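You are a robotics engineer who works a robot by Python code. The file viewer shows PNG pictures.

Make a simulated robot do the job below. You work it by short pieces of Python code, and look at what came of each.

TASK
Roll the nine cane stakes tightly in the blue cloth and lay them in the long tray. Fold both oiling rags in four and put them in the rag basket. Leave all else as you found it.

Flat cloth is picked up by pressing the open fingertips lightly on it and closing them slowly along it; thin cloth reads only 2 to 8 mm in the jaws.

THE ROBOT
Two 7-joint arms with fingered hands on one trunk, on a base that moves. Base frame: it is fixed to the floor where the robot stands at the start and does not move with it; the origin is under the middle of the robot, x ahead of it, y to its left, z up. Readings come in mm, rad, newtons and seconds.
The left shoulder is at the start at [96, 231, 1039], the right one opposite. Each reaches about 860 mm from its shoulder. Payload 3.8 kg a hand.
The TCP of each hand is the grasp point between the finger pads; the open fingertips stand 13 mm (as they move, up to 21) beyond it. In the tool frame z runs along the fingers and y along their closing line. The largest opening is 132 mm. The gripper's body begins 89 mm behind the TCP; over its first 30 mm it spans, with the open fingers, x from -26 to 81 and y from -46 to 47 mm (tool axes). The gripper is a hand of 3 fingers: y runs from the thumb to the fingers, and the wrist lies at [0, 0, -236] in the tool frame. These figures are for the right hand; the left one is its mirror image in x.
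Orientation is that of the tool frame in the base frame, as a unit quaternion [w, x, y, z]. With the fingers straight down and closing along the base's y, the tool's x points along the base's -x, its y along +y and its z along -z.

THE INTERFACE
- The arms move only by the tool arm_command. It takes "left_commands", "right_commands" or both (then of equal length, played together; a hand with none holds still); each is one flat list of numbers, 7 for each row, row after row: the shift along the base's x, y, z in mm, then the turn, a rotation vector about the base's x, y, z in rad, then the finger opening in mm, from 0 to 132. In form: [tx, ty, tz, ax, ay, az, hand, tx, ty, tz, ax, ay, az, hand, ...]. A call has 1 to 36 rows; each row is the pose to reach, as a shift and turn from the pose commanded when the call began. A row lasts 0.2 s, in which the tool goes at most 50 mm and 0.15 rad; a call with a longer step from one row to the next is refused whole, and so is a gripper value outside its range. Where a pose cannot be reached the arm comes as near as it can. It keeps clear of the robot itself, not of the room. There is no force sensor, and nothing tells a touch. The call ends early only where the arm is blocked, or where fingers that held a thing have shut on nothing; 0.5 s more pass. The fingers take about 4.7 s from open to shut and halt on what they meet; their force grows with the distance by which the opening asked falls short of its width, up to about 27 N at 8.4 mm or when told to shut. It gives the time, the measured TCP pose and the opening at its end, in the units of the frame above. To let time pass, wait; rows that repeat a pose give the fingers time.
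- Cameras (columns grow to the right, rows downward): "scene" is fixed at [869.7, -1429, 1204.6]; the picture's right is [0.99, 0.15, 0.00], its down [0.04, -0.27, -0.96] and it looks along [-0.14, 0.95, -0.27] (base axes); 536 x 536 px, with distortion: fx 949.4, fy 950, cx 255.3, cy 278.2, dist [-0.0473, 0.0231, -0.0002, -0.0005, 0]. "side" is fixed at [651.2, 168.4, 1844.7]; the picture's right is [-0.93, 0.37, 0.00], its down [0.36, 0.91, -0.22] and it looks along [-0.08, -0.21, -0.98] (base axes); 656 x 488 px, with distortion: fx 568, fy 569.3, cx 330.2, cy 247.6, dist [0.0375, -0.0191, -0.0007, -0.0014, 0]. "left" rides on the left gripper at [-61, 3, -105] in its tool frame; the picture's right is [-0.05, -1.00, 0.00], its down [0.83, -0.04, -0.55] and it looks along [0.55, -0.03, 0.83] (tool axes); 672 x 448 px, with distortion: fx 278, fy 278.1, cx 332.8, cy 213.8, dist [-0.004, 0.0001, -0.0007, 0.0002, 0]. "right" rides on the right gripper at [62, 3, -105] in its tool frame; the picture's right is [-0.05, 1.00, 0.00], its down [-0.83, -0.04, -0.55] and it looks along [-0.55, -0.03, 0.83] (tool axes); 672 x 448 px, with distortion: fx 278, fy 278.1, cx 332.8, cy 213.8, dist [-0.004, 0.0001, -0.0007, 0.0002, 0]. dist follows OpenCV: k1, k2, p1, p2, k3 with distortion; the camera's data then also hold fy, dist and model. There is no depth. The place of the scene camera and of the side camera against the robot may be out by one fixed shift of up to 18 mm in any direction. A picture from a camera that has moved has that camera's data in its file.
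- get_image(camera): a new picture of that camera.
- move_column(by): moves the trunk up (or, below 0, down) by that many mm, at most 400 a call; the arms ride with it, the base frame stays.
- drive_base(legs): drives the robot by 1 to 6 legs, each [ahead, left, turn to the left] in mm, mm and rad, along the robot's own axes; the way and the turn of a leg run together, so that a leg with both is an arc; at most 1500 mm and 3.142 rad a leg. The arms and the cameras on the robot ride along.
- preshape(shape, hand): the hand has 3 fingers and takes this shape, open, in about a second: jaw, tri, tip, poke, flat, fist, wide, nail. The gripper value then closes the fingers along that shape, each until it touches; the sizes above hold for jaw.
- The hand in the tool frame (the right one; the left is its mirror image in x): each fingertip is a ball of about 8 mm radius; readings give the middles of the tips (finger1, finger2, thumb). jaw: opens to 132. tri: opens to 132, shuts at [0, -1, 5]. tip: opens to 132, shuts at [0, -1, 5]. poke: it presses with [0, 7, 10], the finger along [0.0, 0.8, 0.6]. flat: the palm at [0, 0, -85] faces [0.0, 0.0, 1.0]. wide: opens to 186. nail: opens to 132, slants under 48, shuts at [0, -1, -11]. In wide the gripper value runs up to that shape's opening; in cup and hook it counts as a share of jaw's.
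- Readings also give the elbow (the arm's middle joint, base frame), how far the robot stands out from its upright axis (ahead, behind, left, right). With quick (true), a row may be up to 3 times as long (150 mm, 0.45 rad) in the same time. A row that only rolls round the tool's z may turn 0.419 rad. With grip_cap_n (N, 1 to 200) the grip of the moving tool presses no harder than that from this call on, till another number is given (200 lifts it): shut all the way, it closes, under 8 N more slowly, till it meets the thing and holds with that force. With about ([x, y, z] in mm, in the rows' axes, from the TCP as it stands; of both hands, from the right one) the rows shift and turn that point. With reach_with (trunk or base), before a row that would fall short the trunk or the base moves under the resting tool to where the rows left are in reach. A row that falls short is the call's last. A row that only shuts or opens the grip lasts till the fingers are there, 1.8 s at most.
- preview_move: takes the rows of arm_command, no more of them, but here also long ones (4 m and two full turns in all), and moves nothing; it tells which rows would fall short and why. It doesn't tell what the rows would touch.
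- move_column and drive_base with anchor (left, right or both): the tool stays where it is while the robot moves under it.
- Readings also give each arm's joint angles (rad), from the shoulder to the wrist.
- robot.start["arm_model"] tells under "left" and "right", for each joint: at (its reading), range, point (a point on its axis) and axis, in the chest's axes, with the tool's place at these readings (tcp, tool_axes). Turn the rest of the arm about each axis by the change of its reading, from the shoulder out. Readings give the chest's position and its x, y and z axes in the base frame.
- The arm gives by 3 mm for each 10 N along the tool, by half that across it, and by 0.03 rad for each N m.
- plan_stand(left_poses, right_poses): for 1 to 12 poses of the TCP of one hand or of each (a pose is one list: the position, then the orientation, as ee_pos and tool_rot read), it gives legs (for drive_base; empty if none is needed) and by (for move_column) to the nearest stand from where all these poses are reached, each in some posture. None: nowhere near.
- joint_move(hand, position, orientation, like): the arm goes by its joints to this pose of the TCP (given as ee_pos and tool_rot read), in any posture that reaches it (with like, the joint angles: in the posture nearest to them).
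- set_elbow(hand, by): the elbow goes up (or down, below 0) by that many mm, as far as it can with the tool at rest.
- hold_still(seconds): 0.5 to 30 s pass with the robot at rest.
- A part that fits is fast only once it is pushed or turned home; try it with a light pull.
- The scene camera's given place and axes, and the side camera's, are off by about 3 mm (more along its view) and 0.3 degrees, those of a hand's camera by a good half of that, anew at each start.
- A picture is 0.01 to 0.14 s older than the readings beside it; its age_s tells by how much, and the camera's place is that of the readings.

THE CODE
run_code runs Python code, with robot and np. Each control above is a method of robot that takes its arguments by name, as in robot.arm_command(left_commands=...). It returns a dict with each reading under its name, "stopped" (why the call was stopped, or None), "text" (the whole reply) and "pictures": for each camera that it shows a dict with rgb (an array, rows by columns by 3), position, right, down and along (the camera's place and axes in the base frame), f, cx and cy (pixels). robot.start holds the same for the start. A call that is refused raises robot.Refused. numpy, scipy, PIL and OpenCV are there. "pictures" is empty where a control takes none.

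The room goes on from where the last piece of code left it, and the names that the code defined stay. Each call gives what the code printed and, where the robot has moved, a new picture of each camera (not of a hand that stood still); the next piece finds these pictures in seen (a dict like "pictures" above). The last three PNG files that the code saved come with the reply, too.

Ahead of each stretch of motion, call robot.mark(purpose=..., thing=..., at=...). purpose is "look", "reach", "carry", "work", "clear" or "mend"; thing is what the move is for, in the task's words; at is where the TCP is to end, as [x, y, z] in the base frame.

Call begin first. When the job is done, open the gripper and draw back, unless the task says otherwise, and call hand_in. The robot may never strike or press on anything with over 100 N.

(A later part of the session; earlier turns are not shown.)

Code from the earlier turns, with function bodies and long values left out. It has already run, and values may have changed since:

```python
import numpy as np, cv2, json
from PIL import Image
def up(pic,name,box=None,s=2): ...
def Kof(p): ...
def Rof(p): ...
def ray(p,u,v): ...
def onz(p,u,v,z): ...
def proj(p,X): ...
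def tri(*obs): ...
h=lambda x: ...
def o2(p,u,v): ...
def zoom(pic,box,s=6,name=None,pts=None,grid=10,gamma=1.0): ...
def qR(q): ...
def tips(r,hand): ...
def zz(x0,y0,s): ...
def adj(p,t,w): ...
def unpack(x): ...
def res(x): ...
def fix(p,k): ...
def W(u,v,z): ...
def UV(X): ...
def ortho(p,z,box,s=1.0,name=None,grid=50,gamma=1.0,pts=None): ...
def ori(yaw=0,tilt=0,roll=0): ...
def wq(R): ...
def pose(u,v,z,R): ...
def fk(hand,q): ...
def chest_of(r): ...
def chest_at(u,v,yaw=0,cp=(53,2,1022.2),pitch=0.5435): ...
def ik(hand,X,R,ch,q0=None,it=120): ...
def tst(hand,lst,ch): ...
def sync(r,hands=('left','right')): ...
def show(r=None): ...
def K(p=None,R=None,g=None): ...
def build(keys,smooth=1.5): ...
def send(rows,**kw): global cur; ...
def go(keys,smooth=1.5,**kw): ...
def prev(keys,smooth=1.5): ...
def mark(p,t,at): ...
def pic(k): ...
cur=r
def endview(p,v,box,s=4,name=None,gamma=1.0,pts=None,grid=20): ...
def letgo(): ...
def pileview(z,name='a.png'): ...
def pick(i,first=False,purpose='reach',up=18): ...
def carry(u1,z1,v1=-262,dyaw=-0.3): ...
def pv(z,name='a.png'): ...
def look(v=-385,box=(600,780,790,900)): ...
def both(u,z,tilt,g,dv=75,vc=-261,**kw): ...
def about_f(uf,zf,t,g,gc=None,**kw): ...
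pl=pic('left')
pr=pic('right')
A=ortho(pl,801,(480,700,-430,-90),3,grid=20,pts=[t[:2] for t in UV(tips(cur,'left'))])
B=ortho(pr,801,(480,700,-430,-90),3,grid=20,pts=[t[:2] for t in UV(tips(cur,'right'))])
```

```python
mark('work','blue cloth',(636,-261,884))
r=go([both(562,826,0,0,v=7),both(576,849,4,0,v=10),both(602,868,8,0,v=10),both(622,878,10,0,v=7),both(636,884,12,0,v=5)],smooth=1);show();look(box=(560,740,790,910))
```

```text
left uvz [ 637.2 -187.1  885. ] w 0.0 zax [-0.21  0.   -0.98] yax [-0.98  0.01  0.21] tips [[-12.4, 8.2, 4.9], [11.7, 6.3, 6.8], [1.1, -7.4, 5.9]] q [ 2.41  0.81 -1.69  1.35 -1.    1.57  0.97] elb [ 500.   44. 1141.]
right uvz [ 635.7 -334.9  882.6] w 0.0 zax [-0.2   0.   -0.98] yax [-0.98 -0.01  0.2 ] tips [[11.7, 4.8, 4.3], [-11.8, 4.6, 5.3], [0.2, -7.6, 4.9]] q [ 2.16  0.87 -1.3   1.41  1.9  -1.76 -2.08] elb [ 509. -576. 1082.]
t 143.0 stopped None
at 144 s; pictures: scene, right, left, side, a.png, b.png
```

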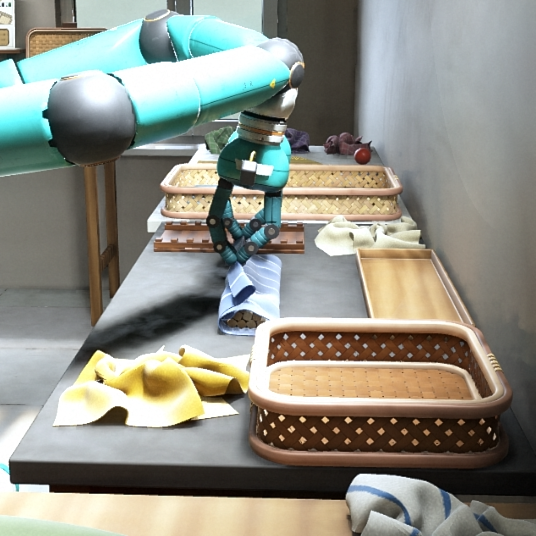

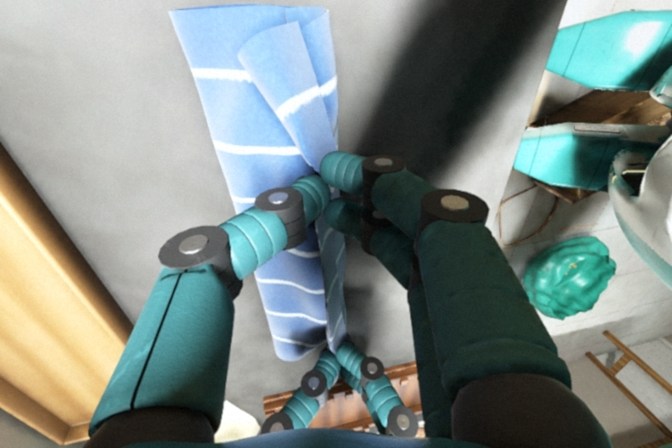

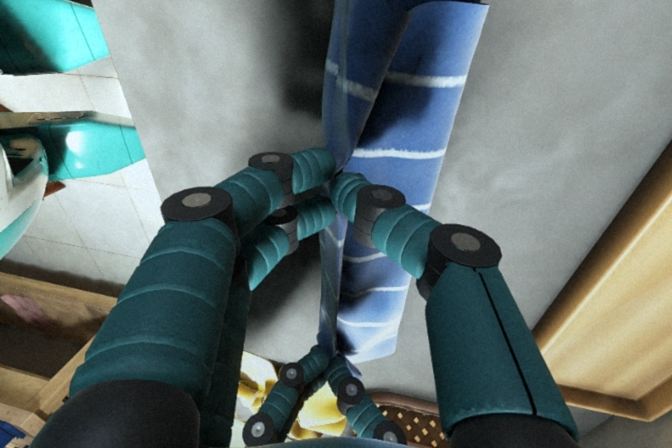

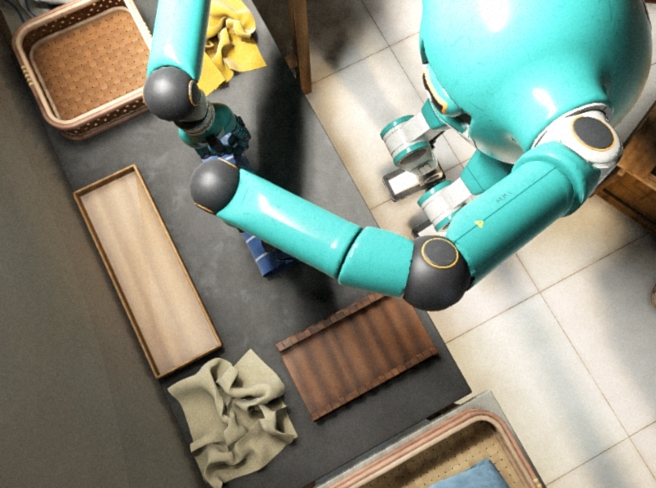

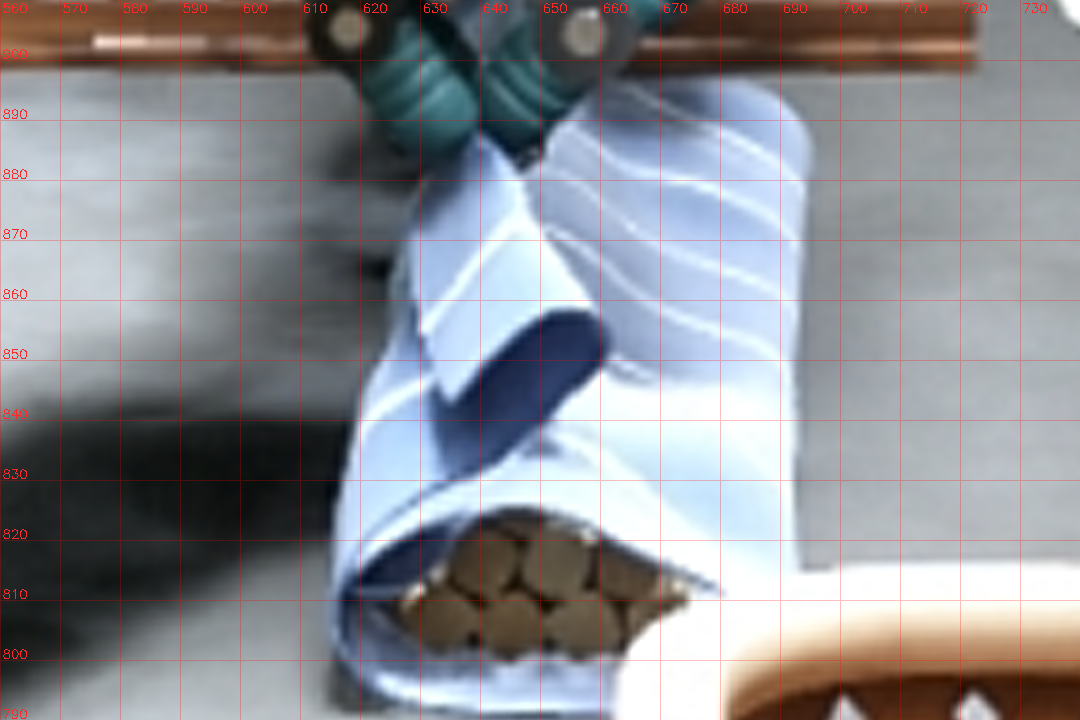

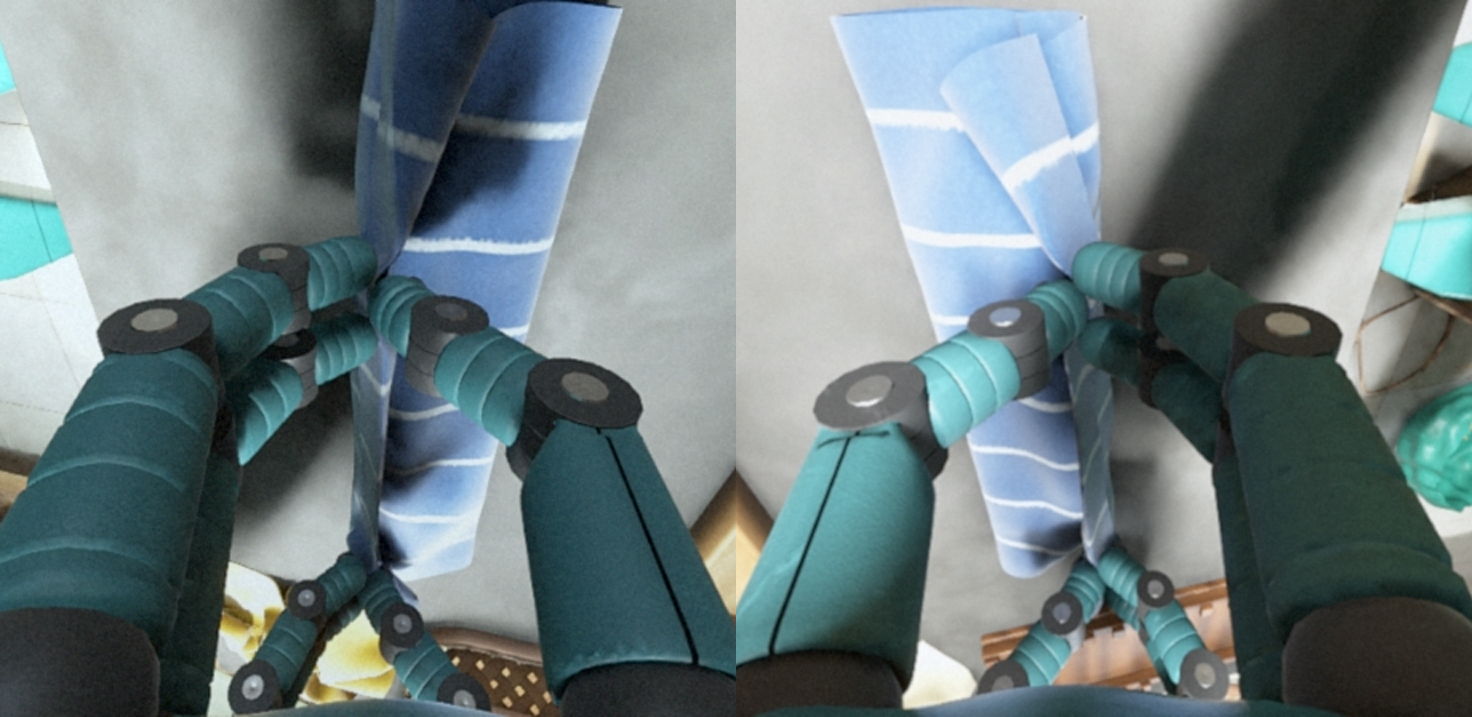

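```python
mark('work','blue cloth',(642,-261,902))
r=go([both(642,902,12,0,v=4)],smooth=1);show();look(box=(590,740,790,900))
```

```text
left uvz [ 643.5 -187.1  903.1] w 0.0 zax [-0.2   0.   -0.98] yax [-0.98  0.    0.2 ] tips [[-12.4, 8.2, 4.9], [11.7, 6.3, 6.8], [1.1, -7.4, 5.9]] q [ 2.43  0.8  -1.68  1.3  -0.99  1.61  0.95] elb [ 498.   40. 1148.]
right uvz [ 641.6 -335.4  900.9] w 0.0 zax [-0.21  0.01 -0.98] yax [-0.98 -0.01  0.21] tips [[11.7, 4.8, 4.3], [-11.8, 4.6, 5.3], [0.2, -7.6, 4.9]] q [ 2.2   0.85 -1.31  1.35  1.92 -1.79 -2.11] elb [ 508. -569. 1093.]
t 145.5 stopped None
at 146 s; pictures: scene, right, left, side, a.png, b.png
```

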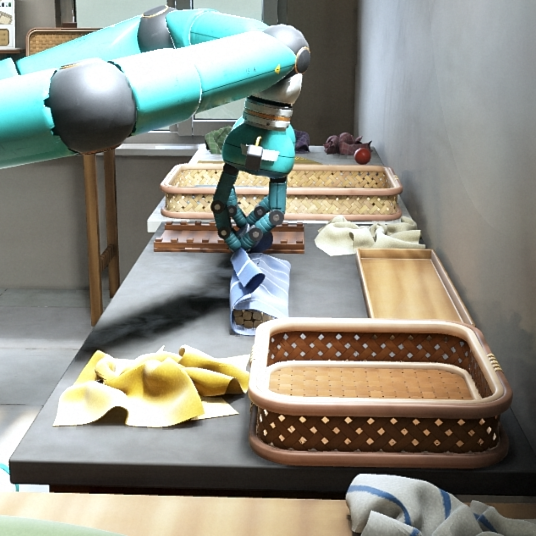

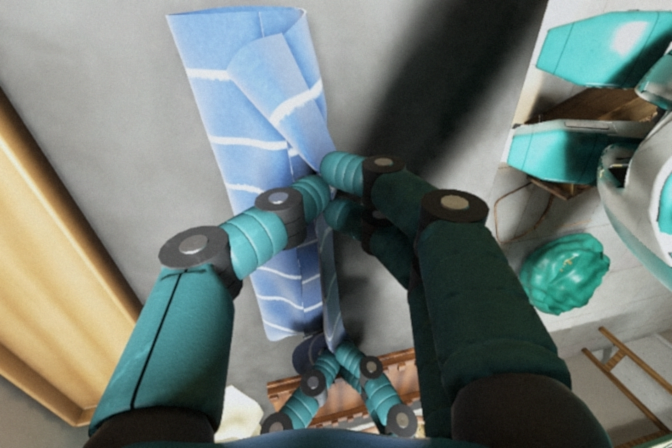

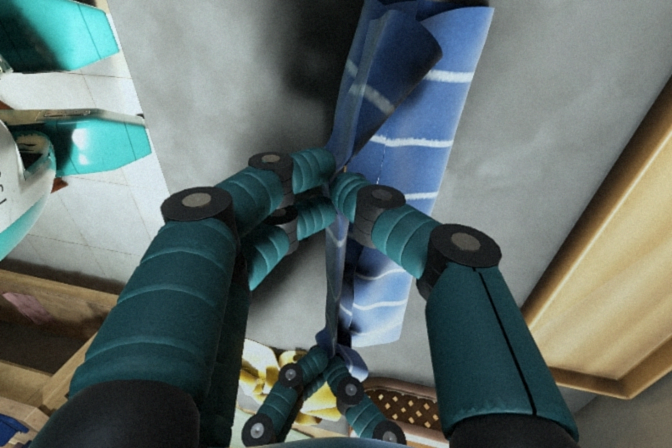

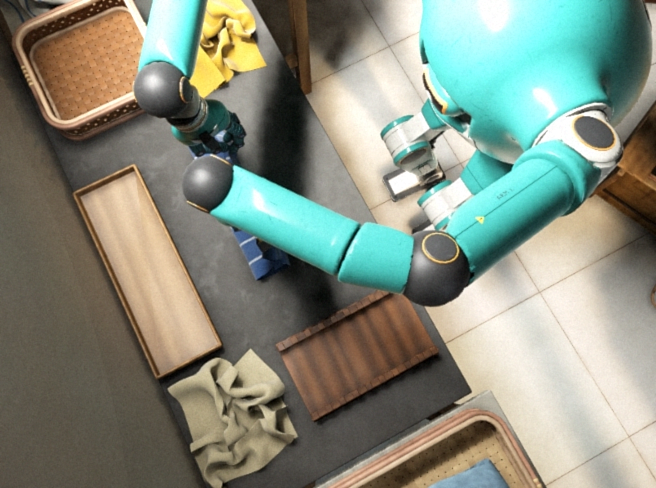

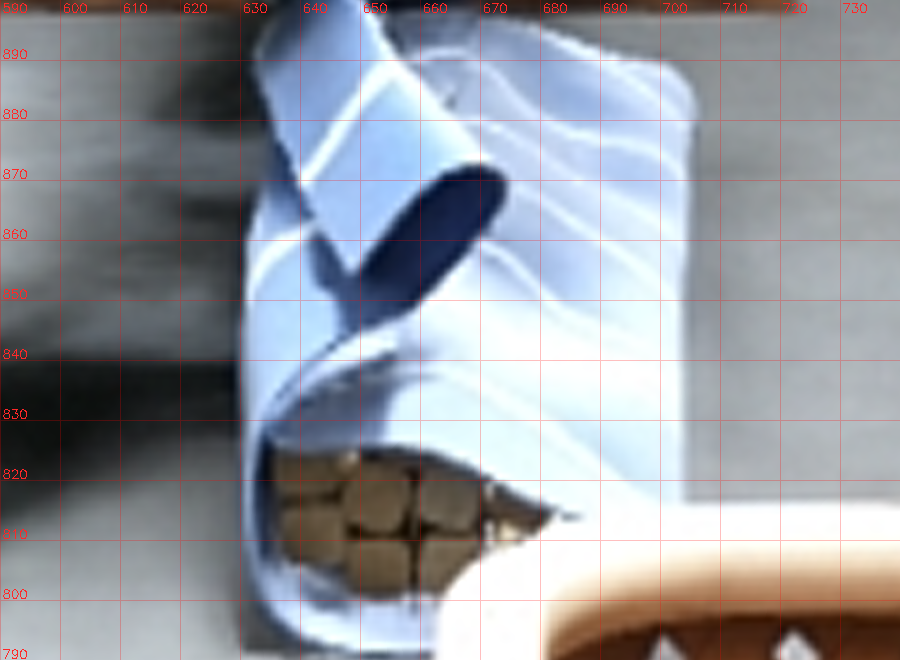

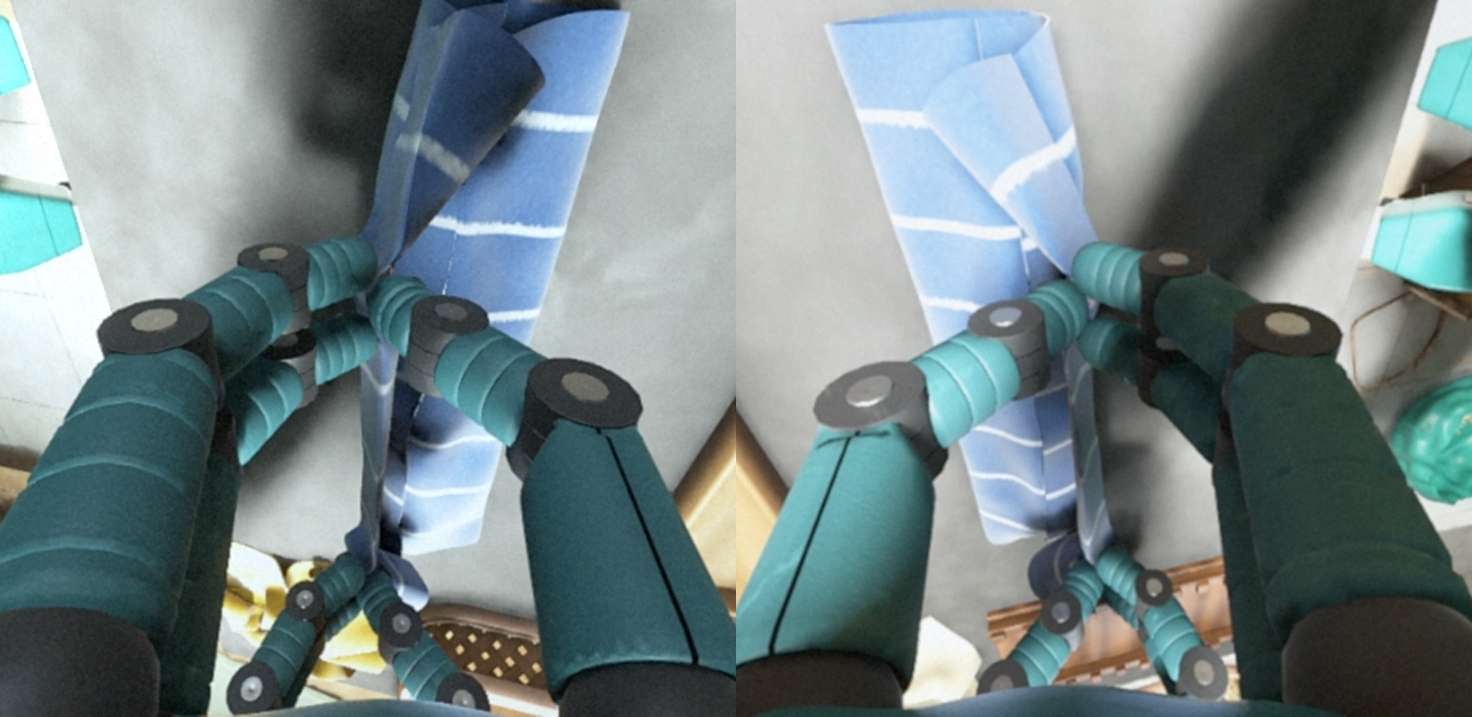

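```python
mark('work','blue cloth',(716,-261,831))
keys=[both(660,900,14,0,v=9),both(678,893,16,0,v=9),both(703,868,19,0,v=9),both(714,843,20,0,v=8),both(716,832,20,0,v=5)]
prev(keys)
r=go(keys,smooth=1);show();look(box=(610,780,790,900))
```

```text
16 rows: every row is in reach
left fingertips at the last pose, as now bent (base frame): [[722.0, -98.0, 830.0], [727.0, -122.0, 830.0], [738.0, -109.0, 825.0]]
right fingertips at the last pose, as now bent (base frame): [[742.0, -270.0, 827.0], [740.0, -247.0, 828.0], [753.0, -257.0, 823.0]]
left uvz [ 717.4 -186.5  833.1] w 0.0 zax [-0.34 -0.   -0.94] yax [-0.94  0.    0.34] tips [[-12.4, 8.2, 4.9], [11.7, 6.3, 6.8], [1.1, -7.4, 5.9]] q [ 2.22  0.36 -1.71  0.34 -1.02  1.85  0.46] elb [ 517.  -84. 1053.]
right uvz [ 716.1 -335.2  830.5] w 0.0 zax [-0.34  0.   -0.94] yax [-0.94 -0.01  0.34] tips [[11.7, 4.8, 4.3], [-11.8, 4.6, 5.3], [0.2, -7.6, 4.9]] q [ 2.13  0.49 -1.36  0.56  1.82 -1.88 -2.58] elb [ 526. -464. 1044.]
t 149.8 stopped None
at 150 s; pictures: scene, right, left, side, a.png, b.png
```

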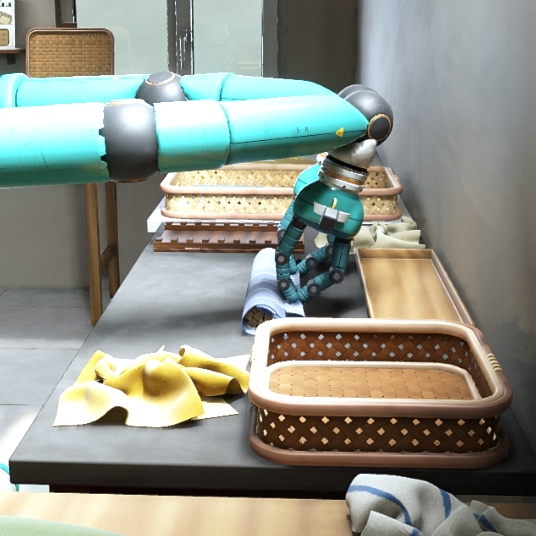

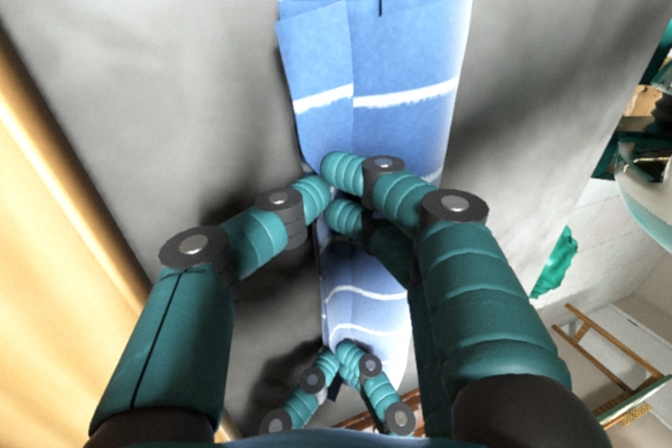

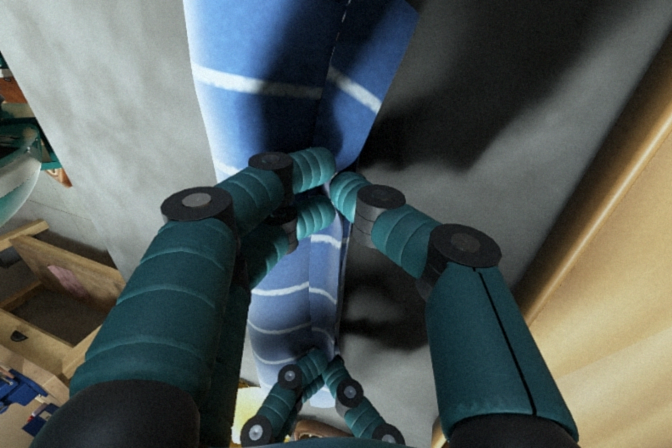

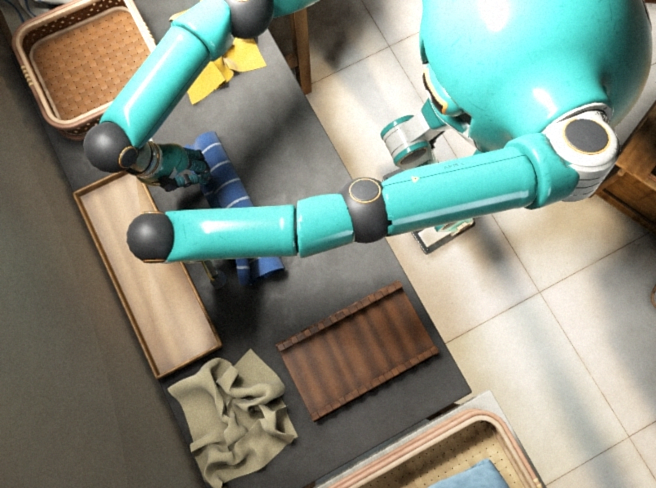

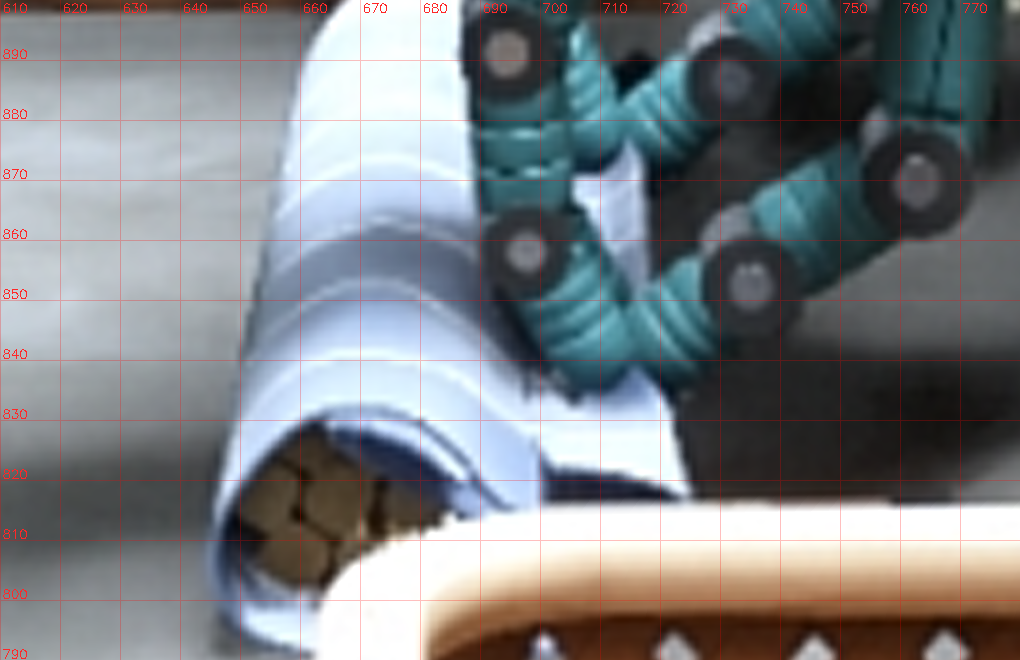

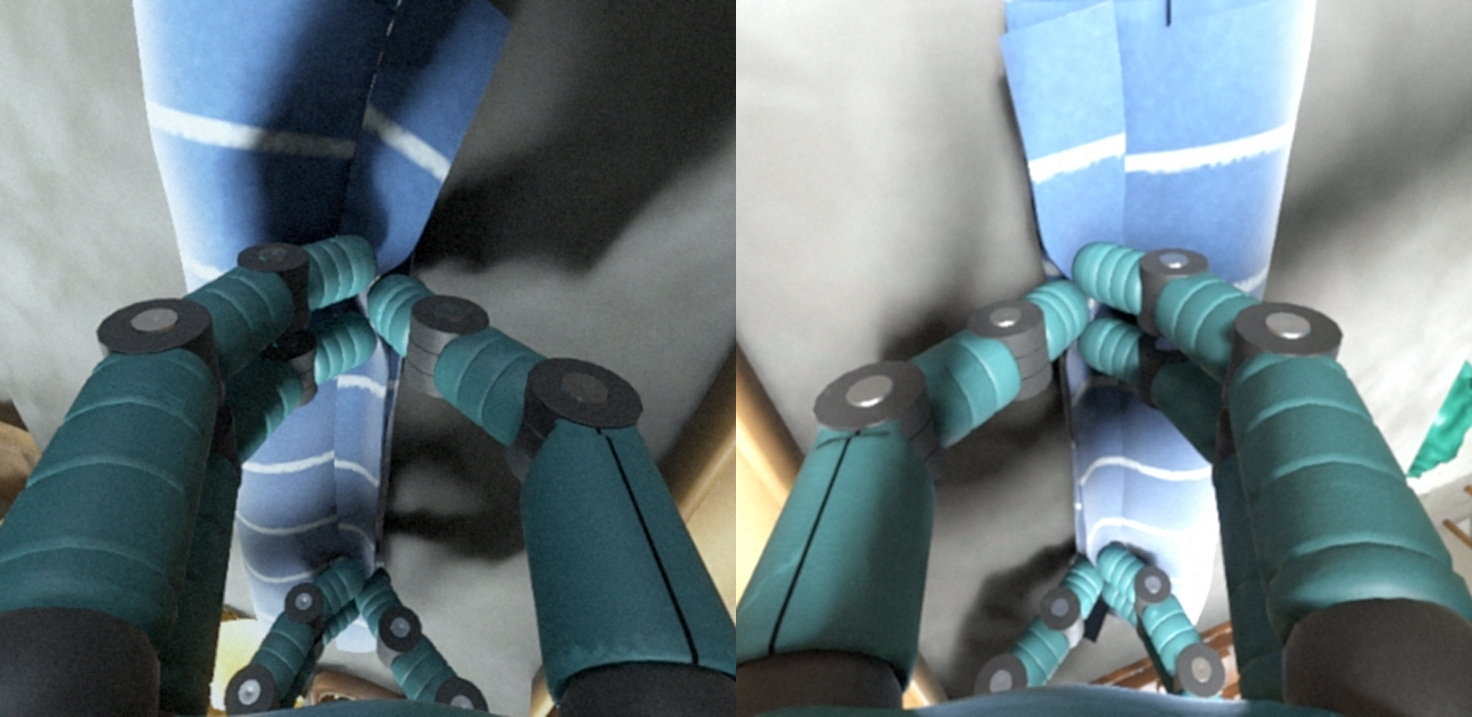

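```python
show()
look()
ps=pic('side')
ortho(ps,815,(440,950,-800,260),1.2,'c.png',grid=50)
```

```text
left uvz [ 717.4 -186.5  833.1] w 0.0 zax [-0.34 -0.   -0.94] yax [-0.94  0.    0.34] tips [[-12.4, 8.2, 4.9], [11.7, 6.3, 6.8], [1.1, -7.4, 5.9]] q [ 2.22  0.36 -1.71  0.34 -1.02  1.85  0.46] elb [ 517.  -84. 1053.]
right uvz [ 716.1 -335.2  830.5] w 0.0 zax [-0.34  0.   -0.94] yax [-0.94 -0.01  0.34] tips [[11.7, 4.8, 4.3], [-11.8, 4.6, 5.3], [0.2, -7.6, 4.9]] q [ 2.13  0.49 -1.36  0.56  1.82 -1.88 -2.58] elb [ 526. -464. 1044.]
t 149.8 stopped None
at 150 s; pictures: a.png, b.png, c.png
```

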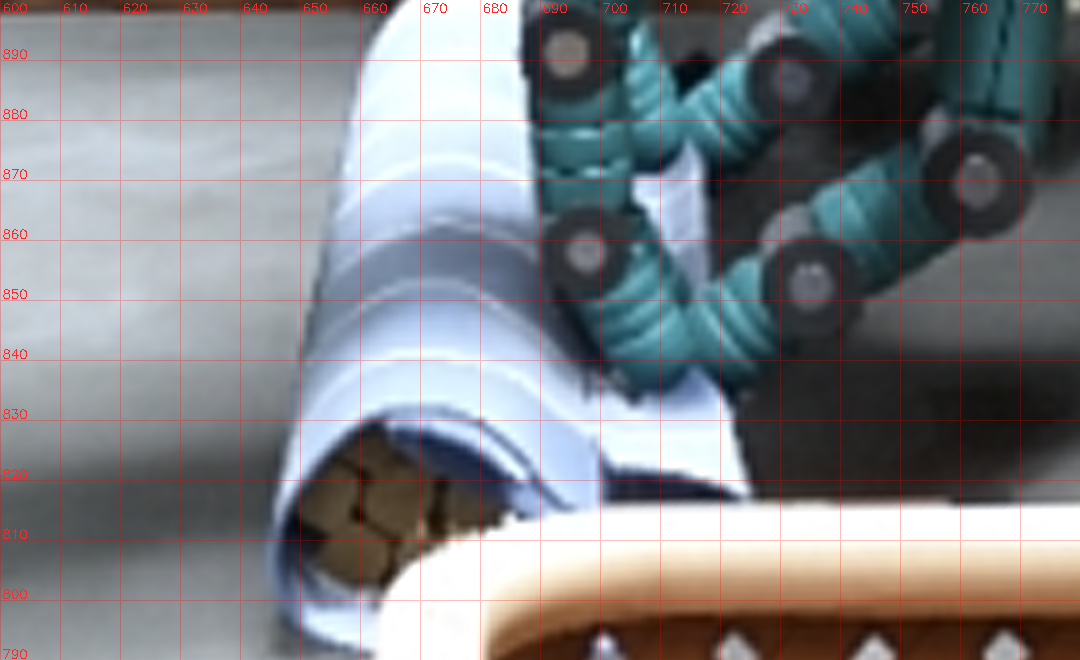

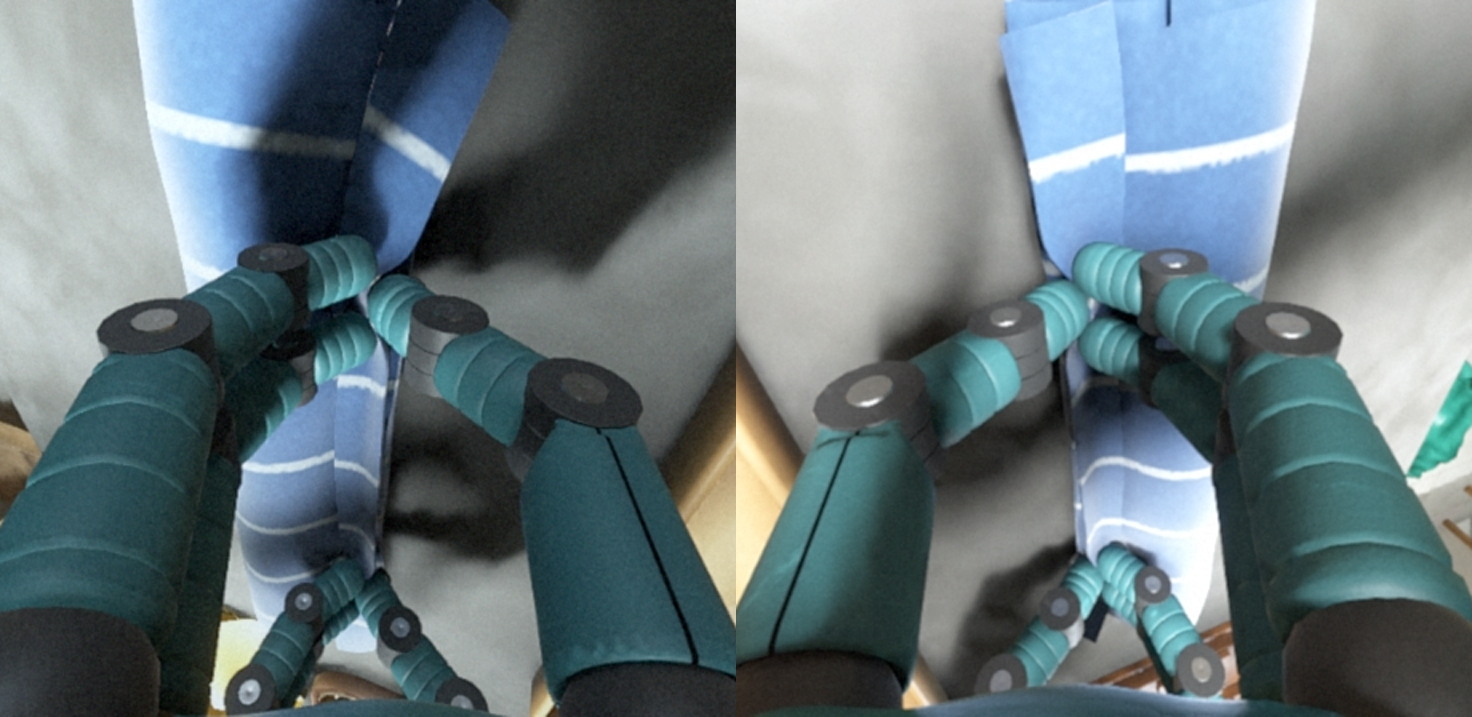

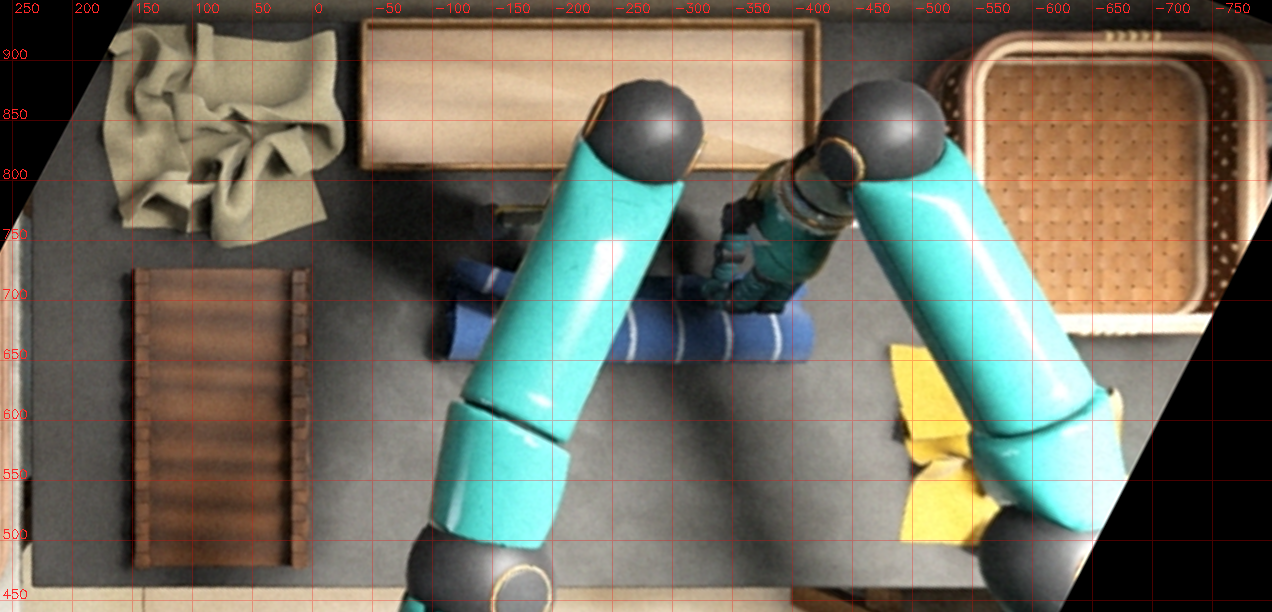

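```python
mark('reach','roll of cane stakes in the blue cloth',(676,-336,858))
r=go([dict(R=((717,-336,842),ori(90,17),14),n=3),
      dict(R=((700,-336,862),ori(90,8),40),n=4),
      dict(R=((676,-336,858),ori(90,0),66),n=5)])
show();look()
ps=pic('side');ortho(ps,825,(600,800,-450,-70),3,'c.png',grid=20,gamma=0.7)
```

```text
left uvz [ 717.6 -186.2  833.2] w 0.0 zax [-0.34  0.   -0.94] yax [-0.94  0.    0.34] tips [[-12.4, 8.2, 4.9], [11.7, 6.3, 6.8], [-0.3, -7.4, 5.2]] q [ 2.22  0.36 -1.71  0.34 -1.02  1.85  0.46] elb [ 517.  -84. 1053.]
right uvz [ 675.4 -335.8  858. ] w 64.8 zax [ 0. -0. -1.] yax [-1. -0.  0.] tips [[12.6, 40.0, 5.5], [-12.6, 39.8, 5.8], [0.0, -41.6, 4.9]] q [ 2.16  0.88 -1.36  1.47  1.73 -1.6  -2.07] elb [ 507. -582. 1082.]
t 152.9 stopped None
at 153 s; pictures: scene, right, side, a.png, b.png, c.png
```

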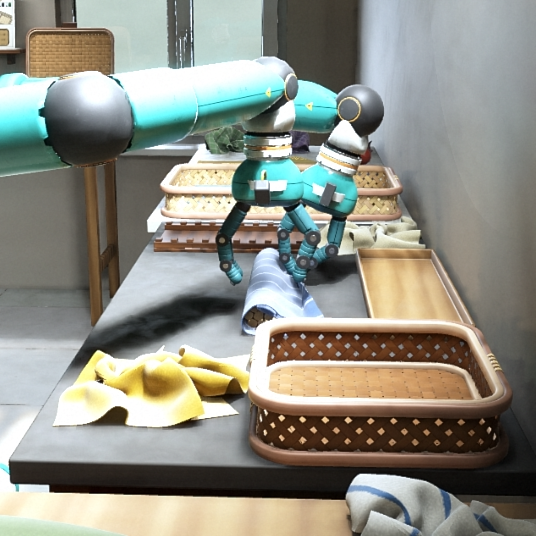

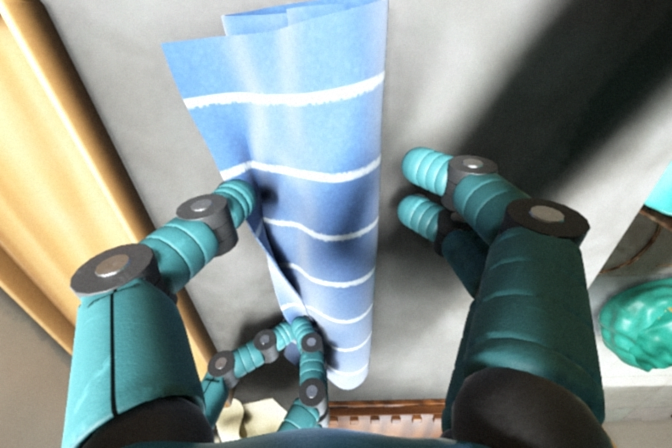

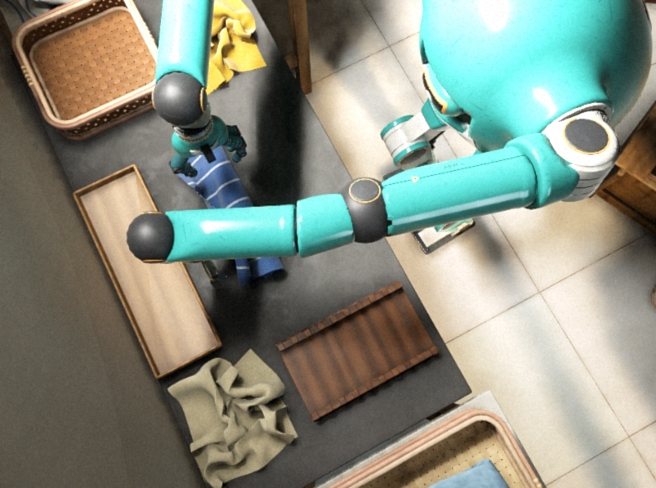

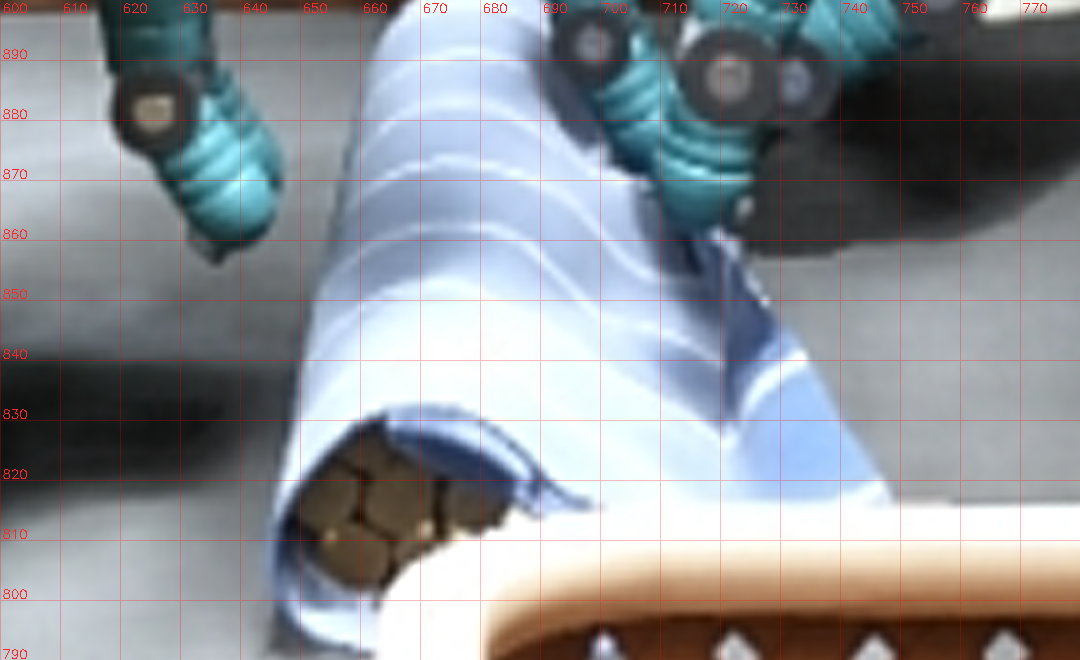

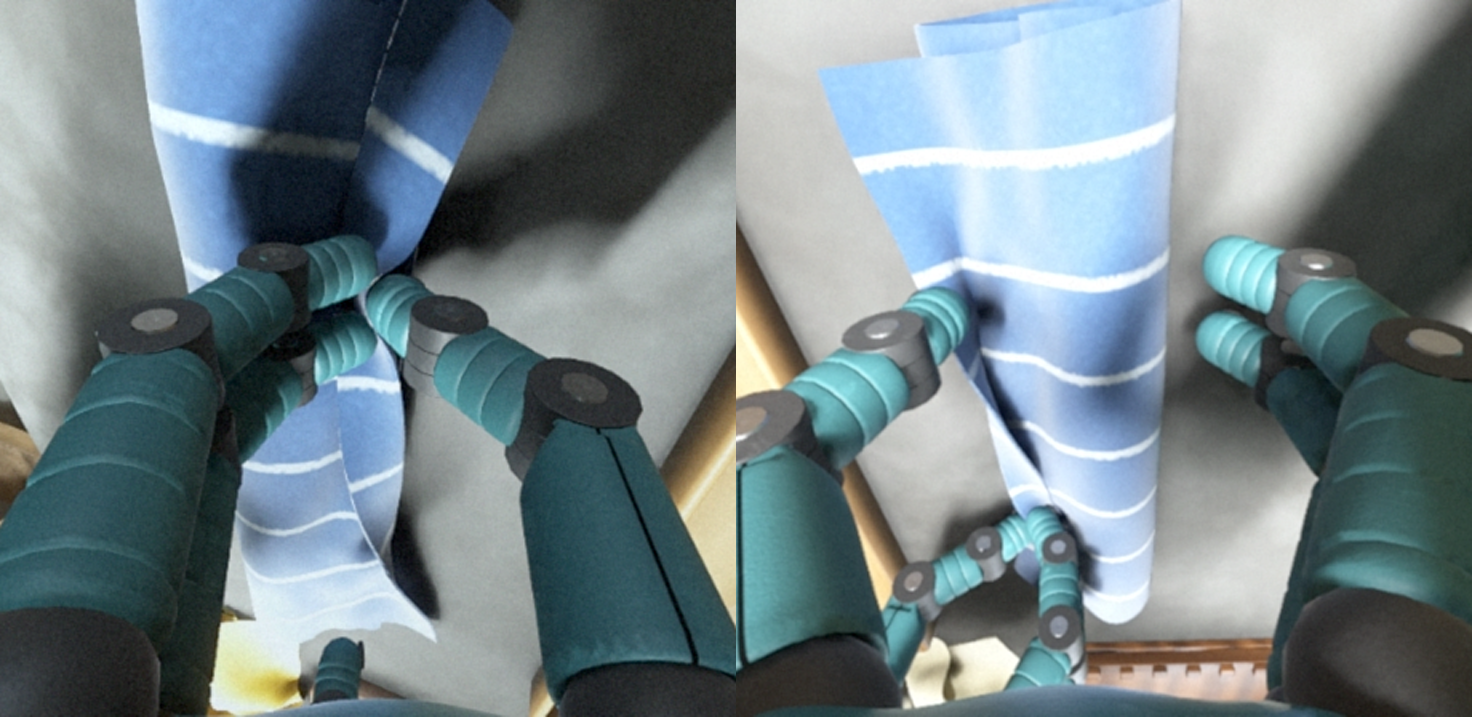

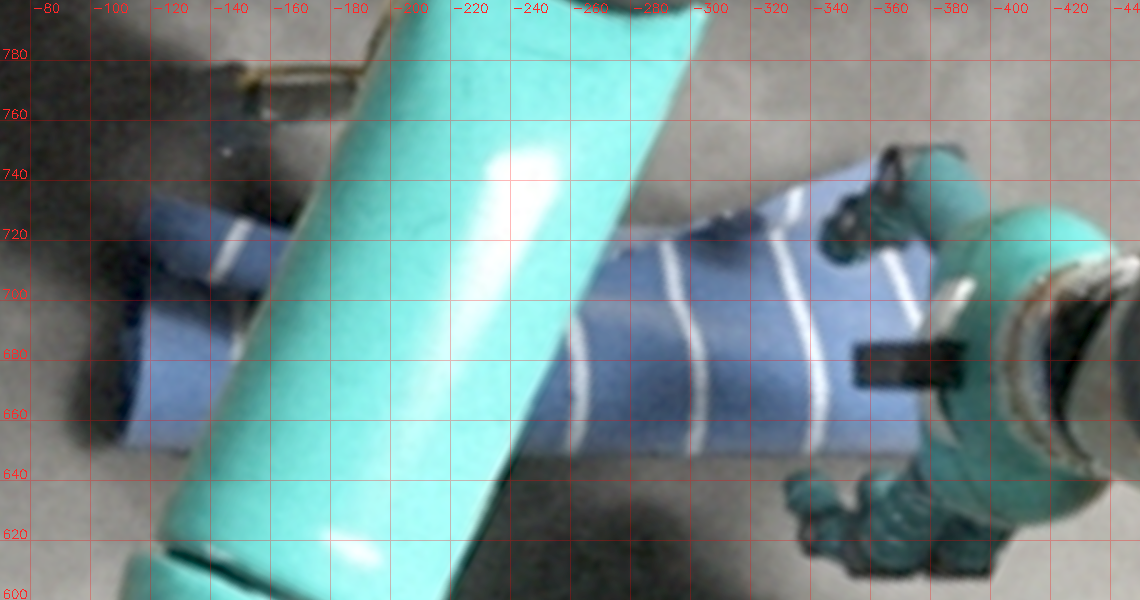

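```python
pr=pic('right')
ortho(pr,808,(620,780,-440,-250),5,'a.png',grid=10,gamma=1.3)
zoom(pr,(140,0,420,260),4,'b.png',grid=0,gamma=1.5)
ps=pic('scene');endview(ps,-410,(630,760,785,860),8,'c.png',grid=10,gamma=1.8)
print(pr['position'],UV(pr['position']))
```

```text
[ 708.42387104 -324.3605933   963.03972941] [ 669.9458938  -397.80230634  963.03972941]
at 153 s; pictures: a.png, b.png, c.png
```

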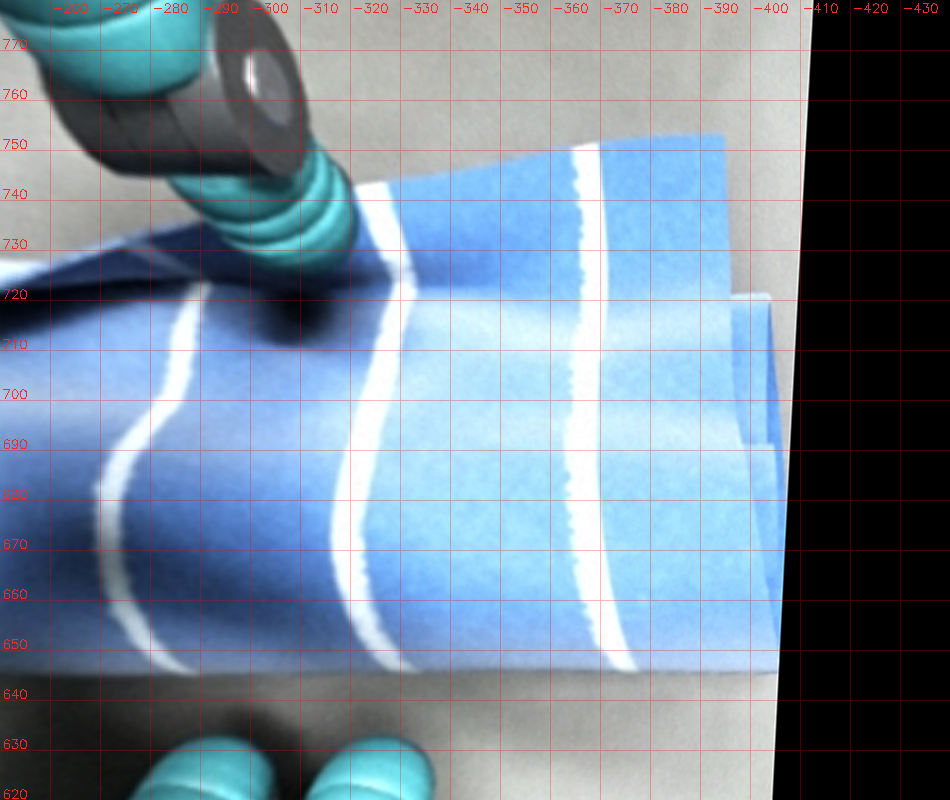

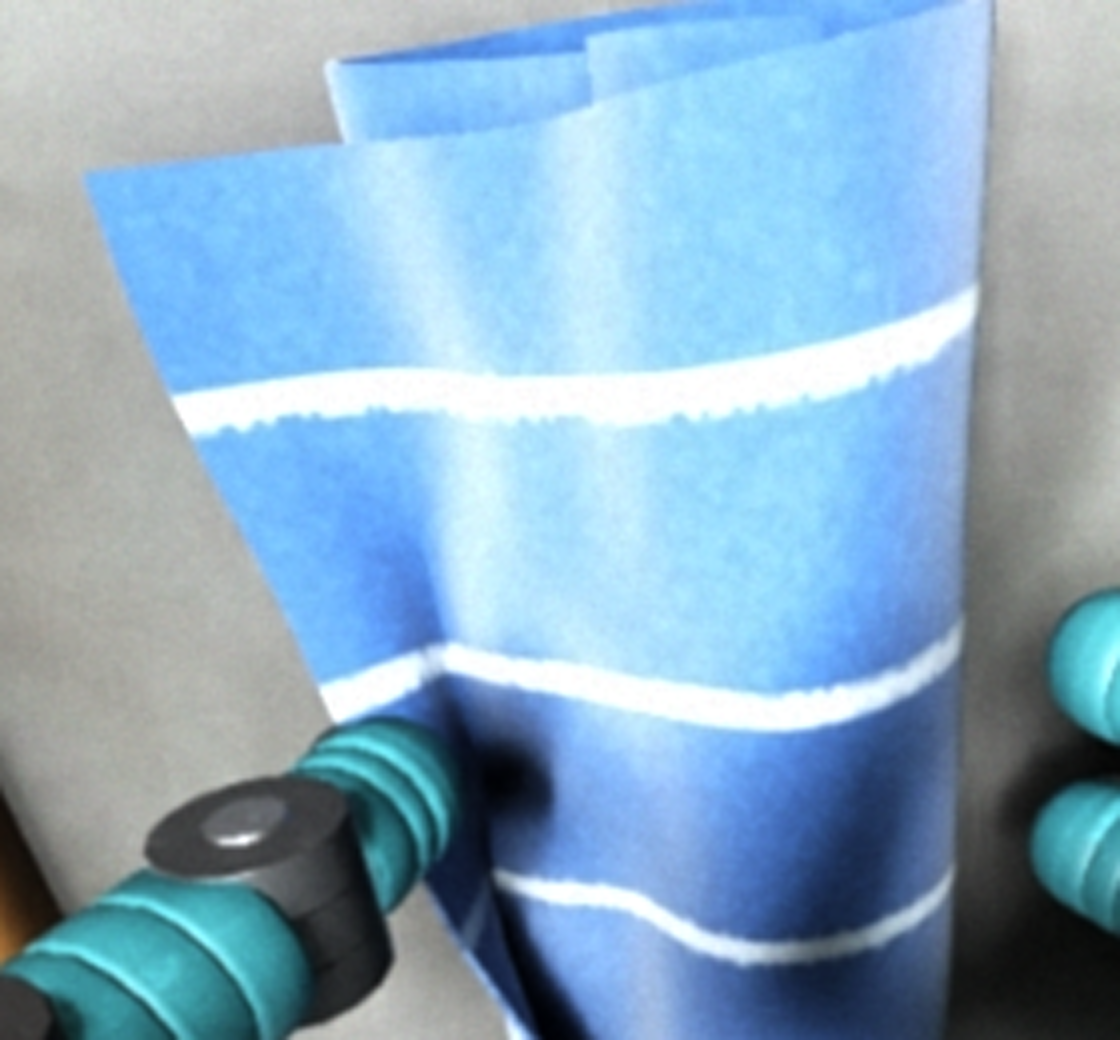

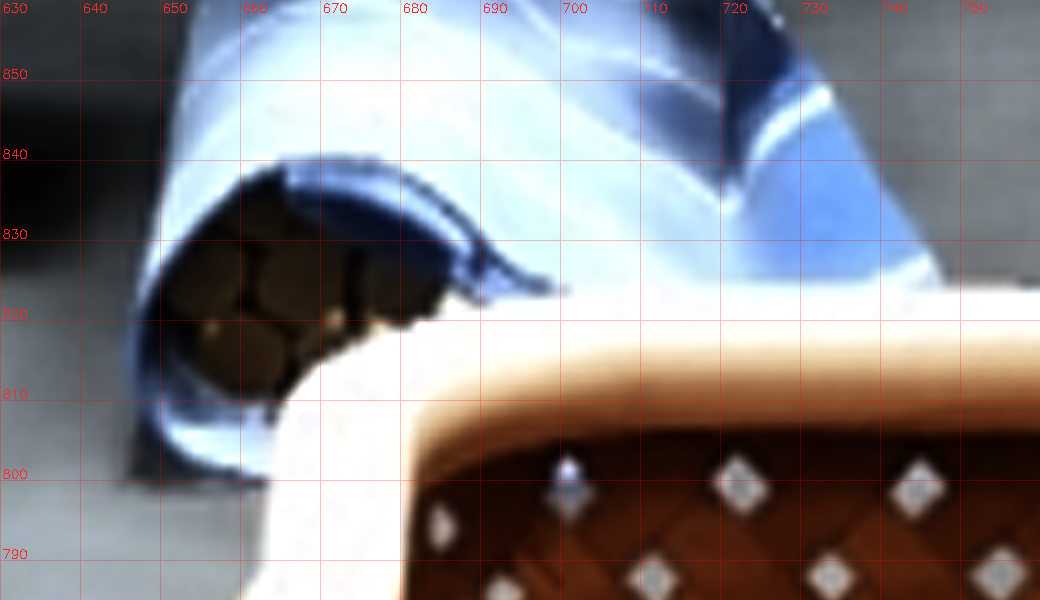

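```python
ims=[pic('scene') for _ in range(8)]
ps=dict(ims[0]);ps['rgb']=np.mean([p['rgb'].astype(float) for p in ims],0).astype(np.uint8)
endview(ps,-385,(635,725,785,850),11,'a.png',grid=10,gamma=0.55)
def scpx(u,z,v=-410): return proj(ps,W(u,v,z)[None])[0]
for a,b in(((221,175),(733,848)),((185,104),(747,826))):
    try:
        X=tri([(pr,a),(ps,scpx(*b))]);print(X, UV(X[0] if isinstance(X,tuple) else X))
    except Exception as e: print(e)
```

```text
not enough values to unpack (expected 3, got 2)
not enough values to unpack (expected 3, got 2)
at 153 s; pictures: a.png
```

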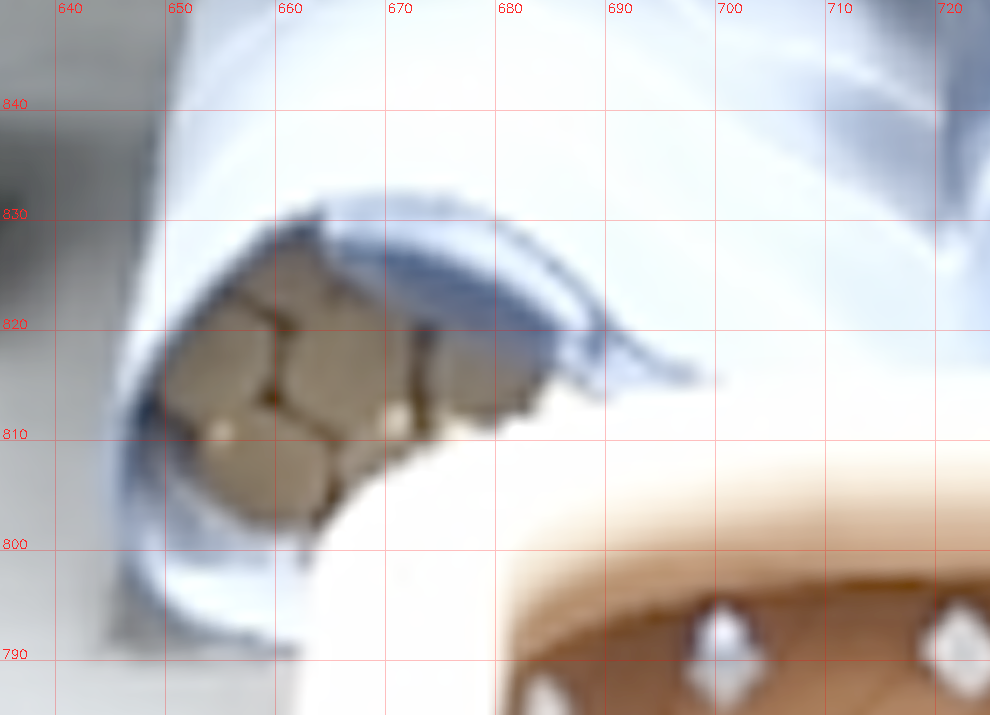

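```python
for a,b in(((221,175),(733,848)),((185,104),(747,826)),((249,165),(721,833))):
    X,e=tri((pr,*a),(ps,*scpx(*b)));print(UV(X),e)
zoom(pr,(150,60,330,340),4,'a.png',grid=20,gamma=1.2)
pl=pic('left');zoom(pl,(290,220,400,420),5,'b.png',grid=20,gamma=1.5)
```

```text
[ 734.93148646 -332.47732284  824.2       ] [0.5, 0.5]
[ 748.46371803 -367.71478457  812.1       ] [0.2, 0.2]
[ 722.94249859 -330.79382361  807.9       ] [1.4, 1.4]
at 153 s; pictures: a.png, b.png
```

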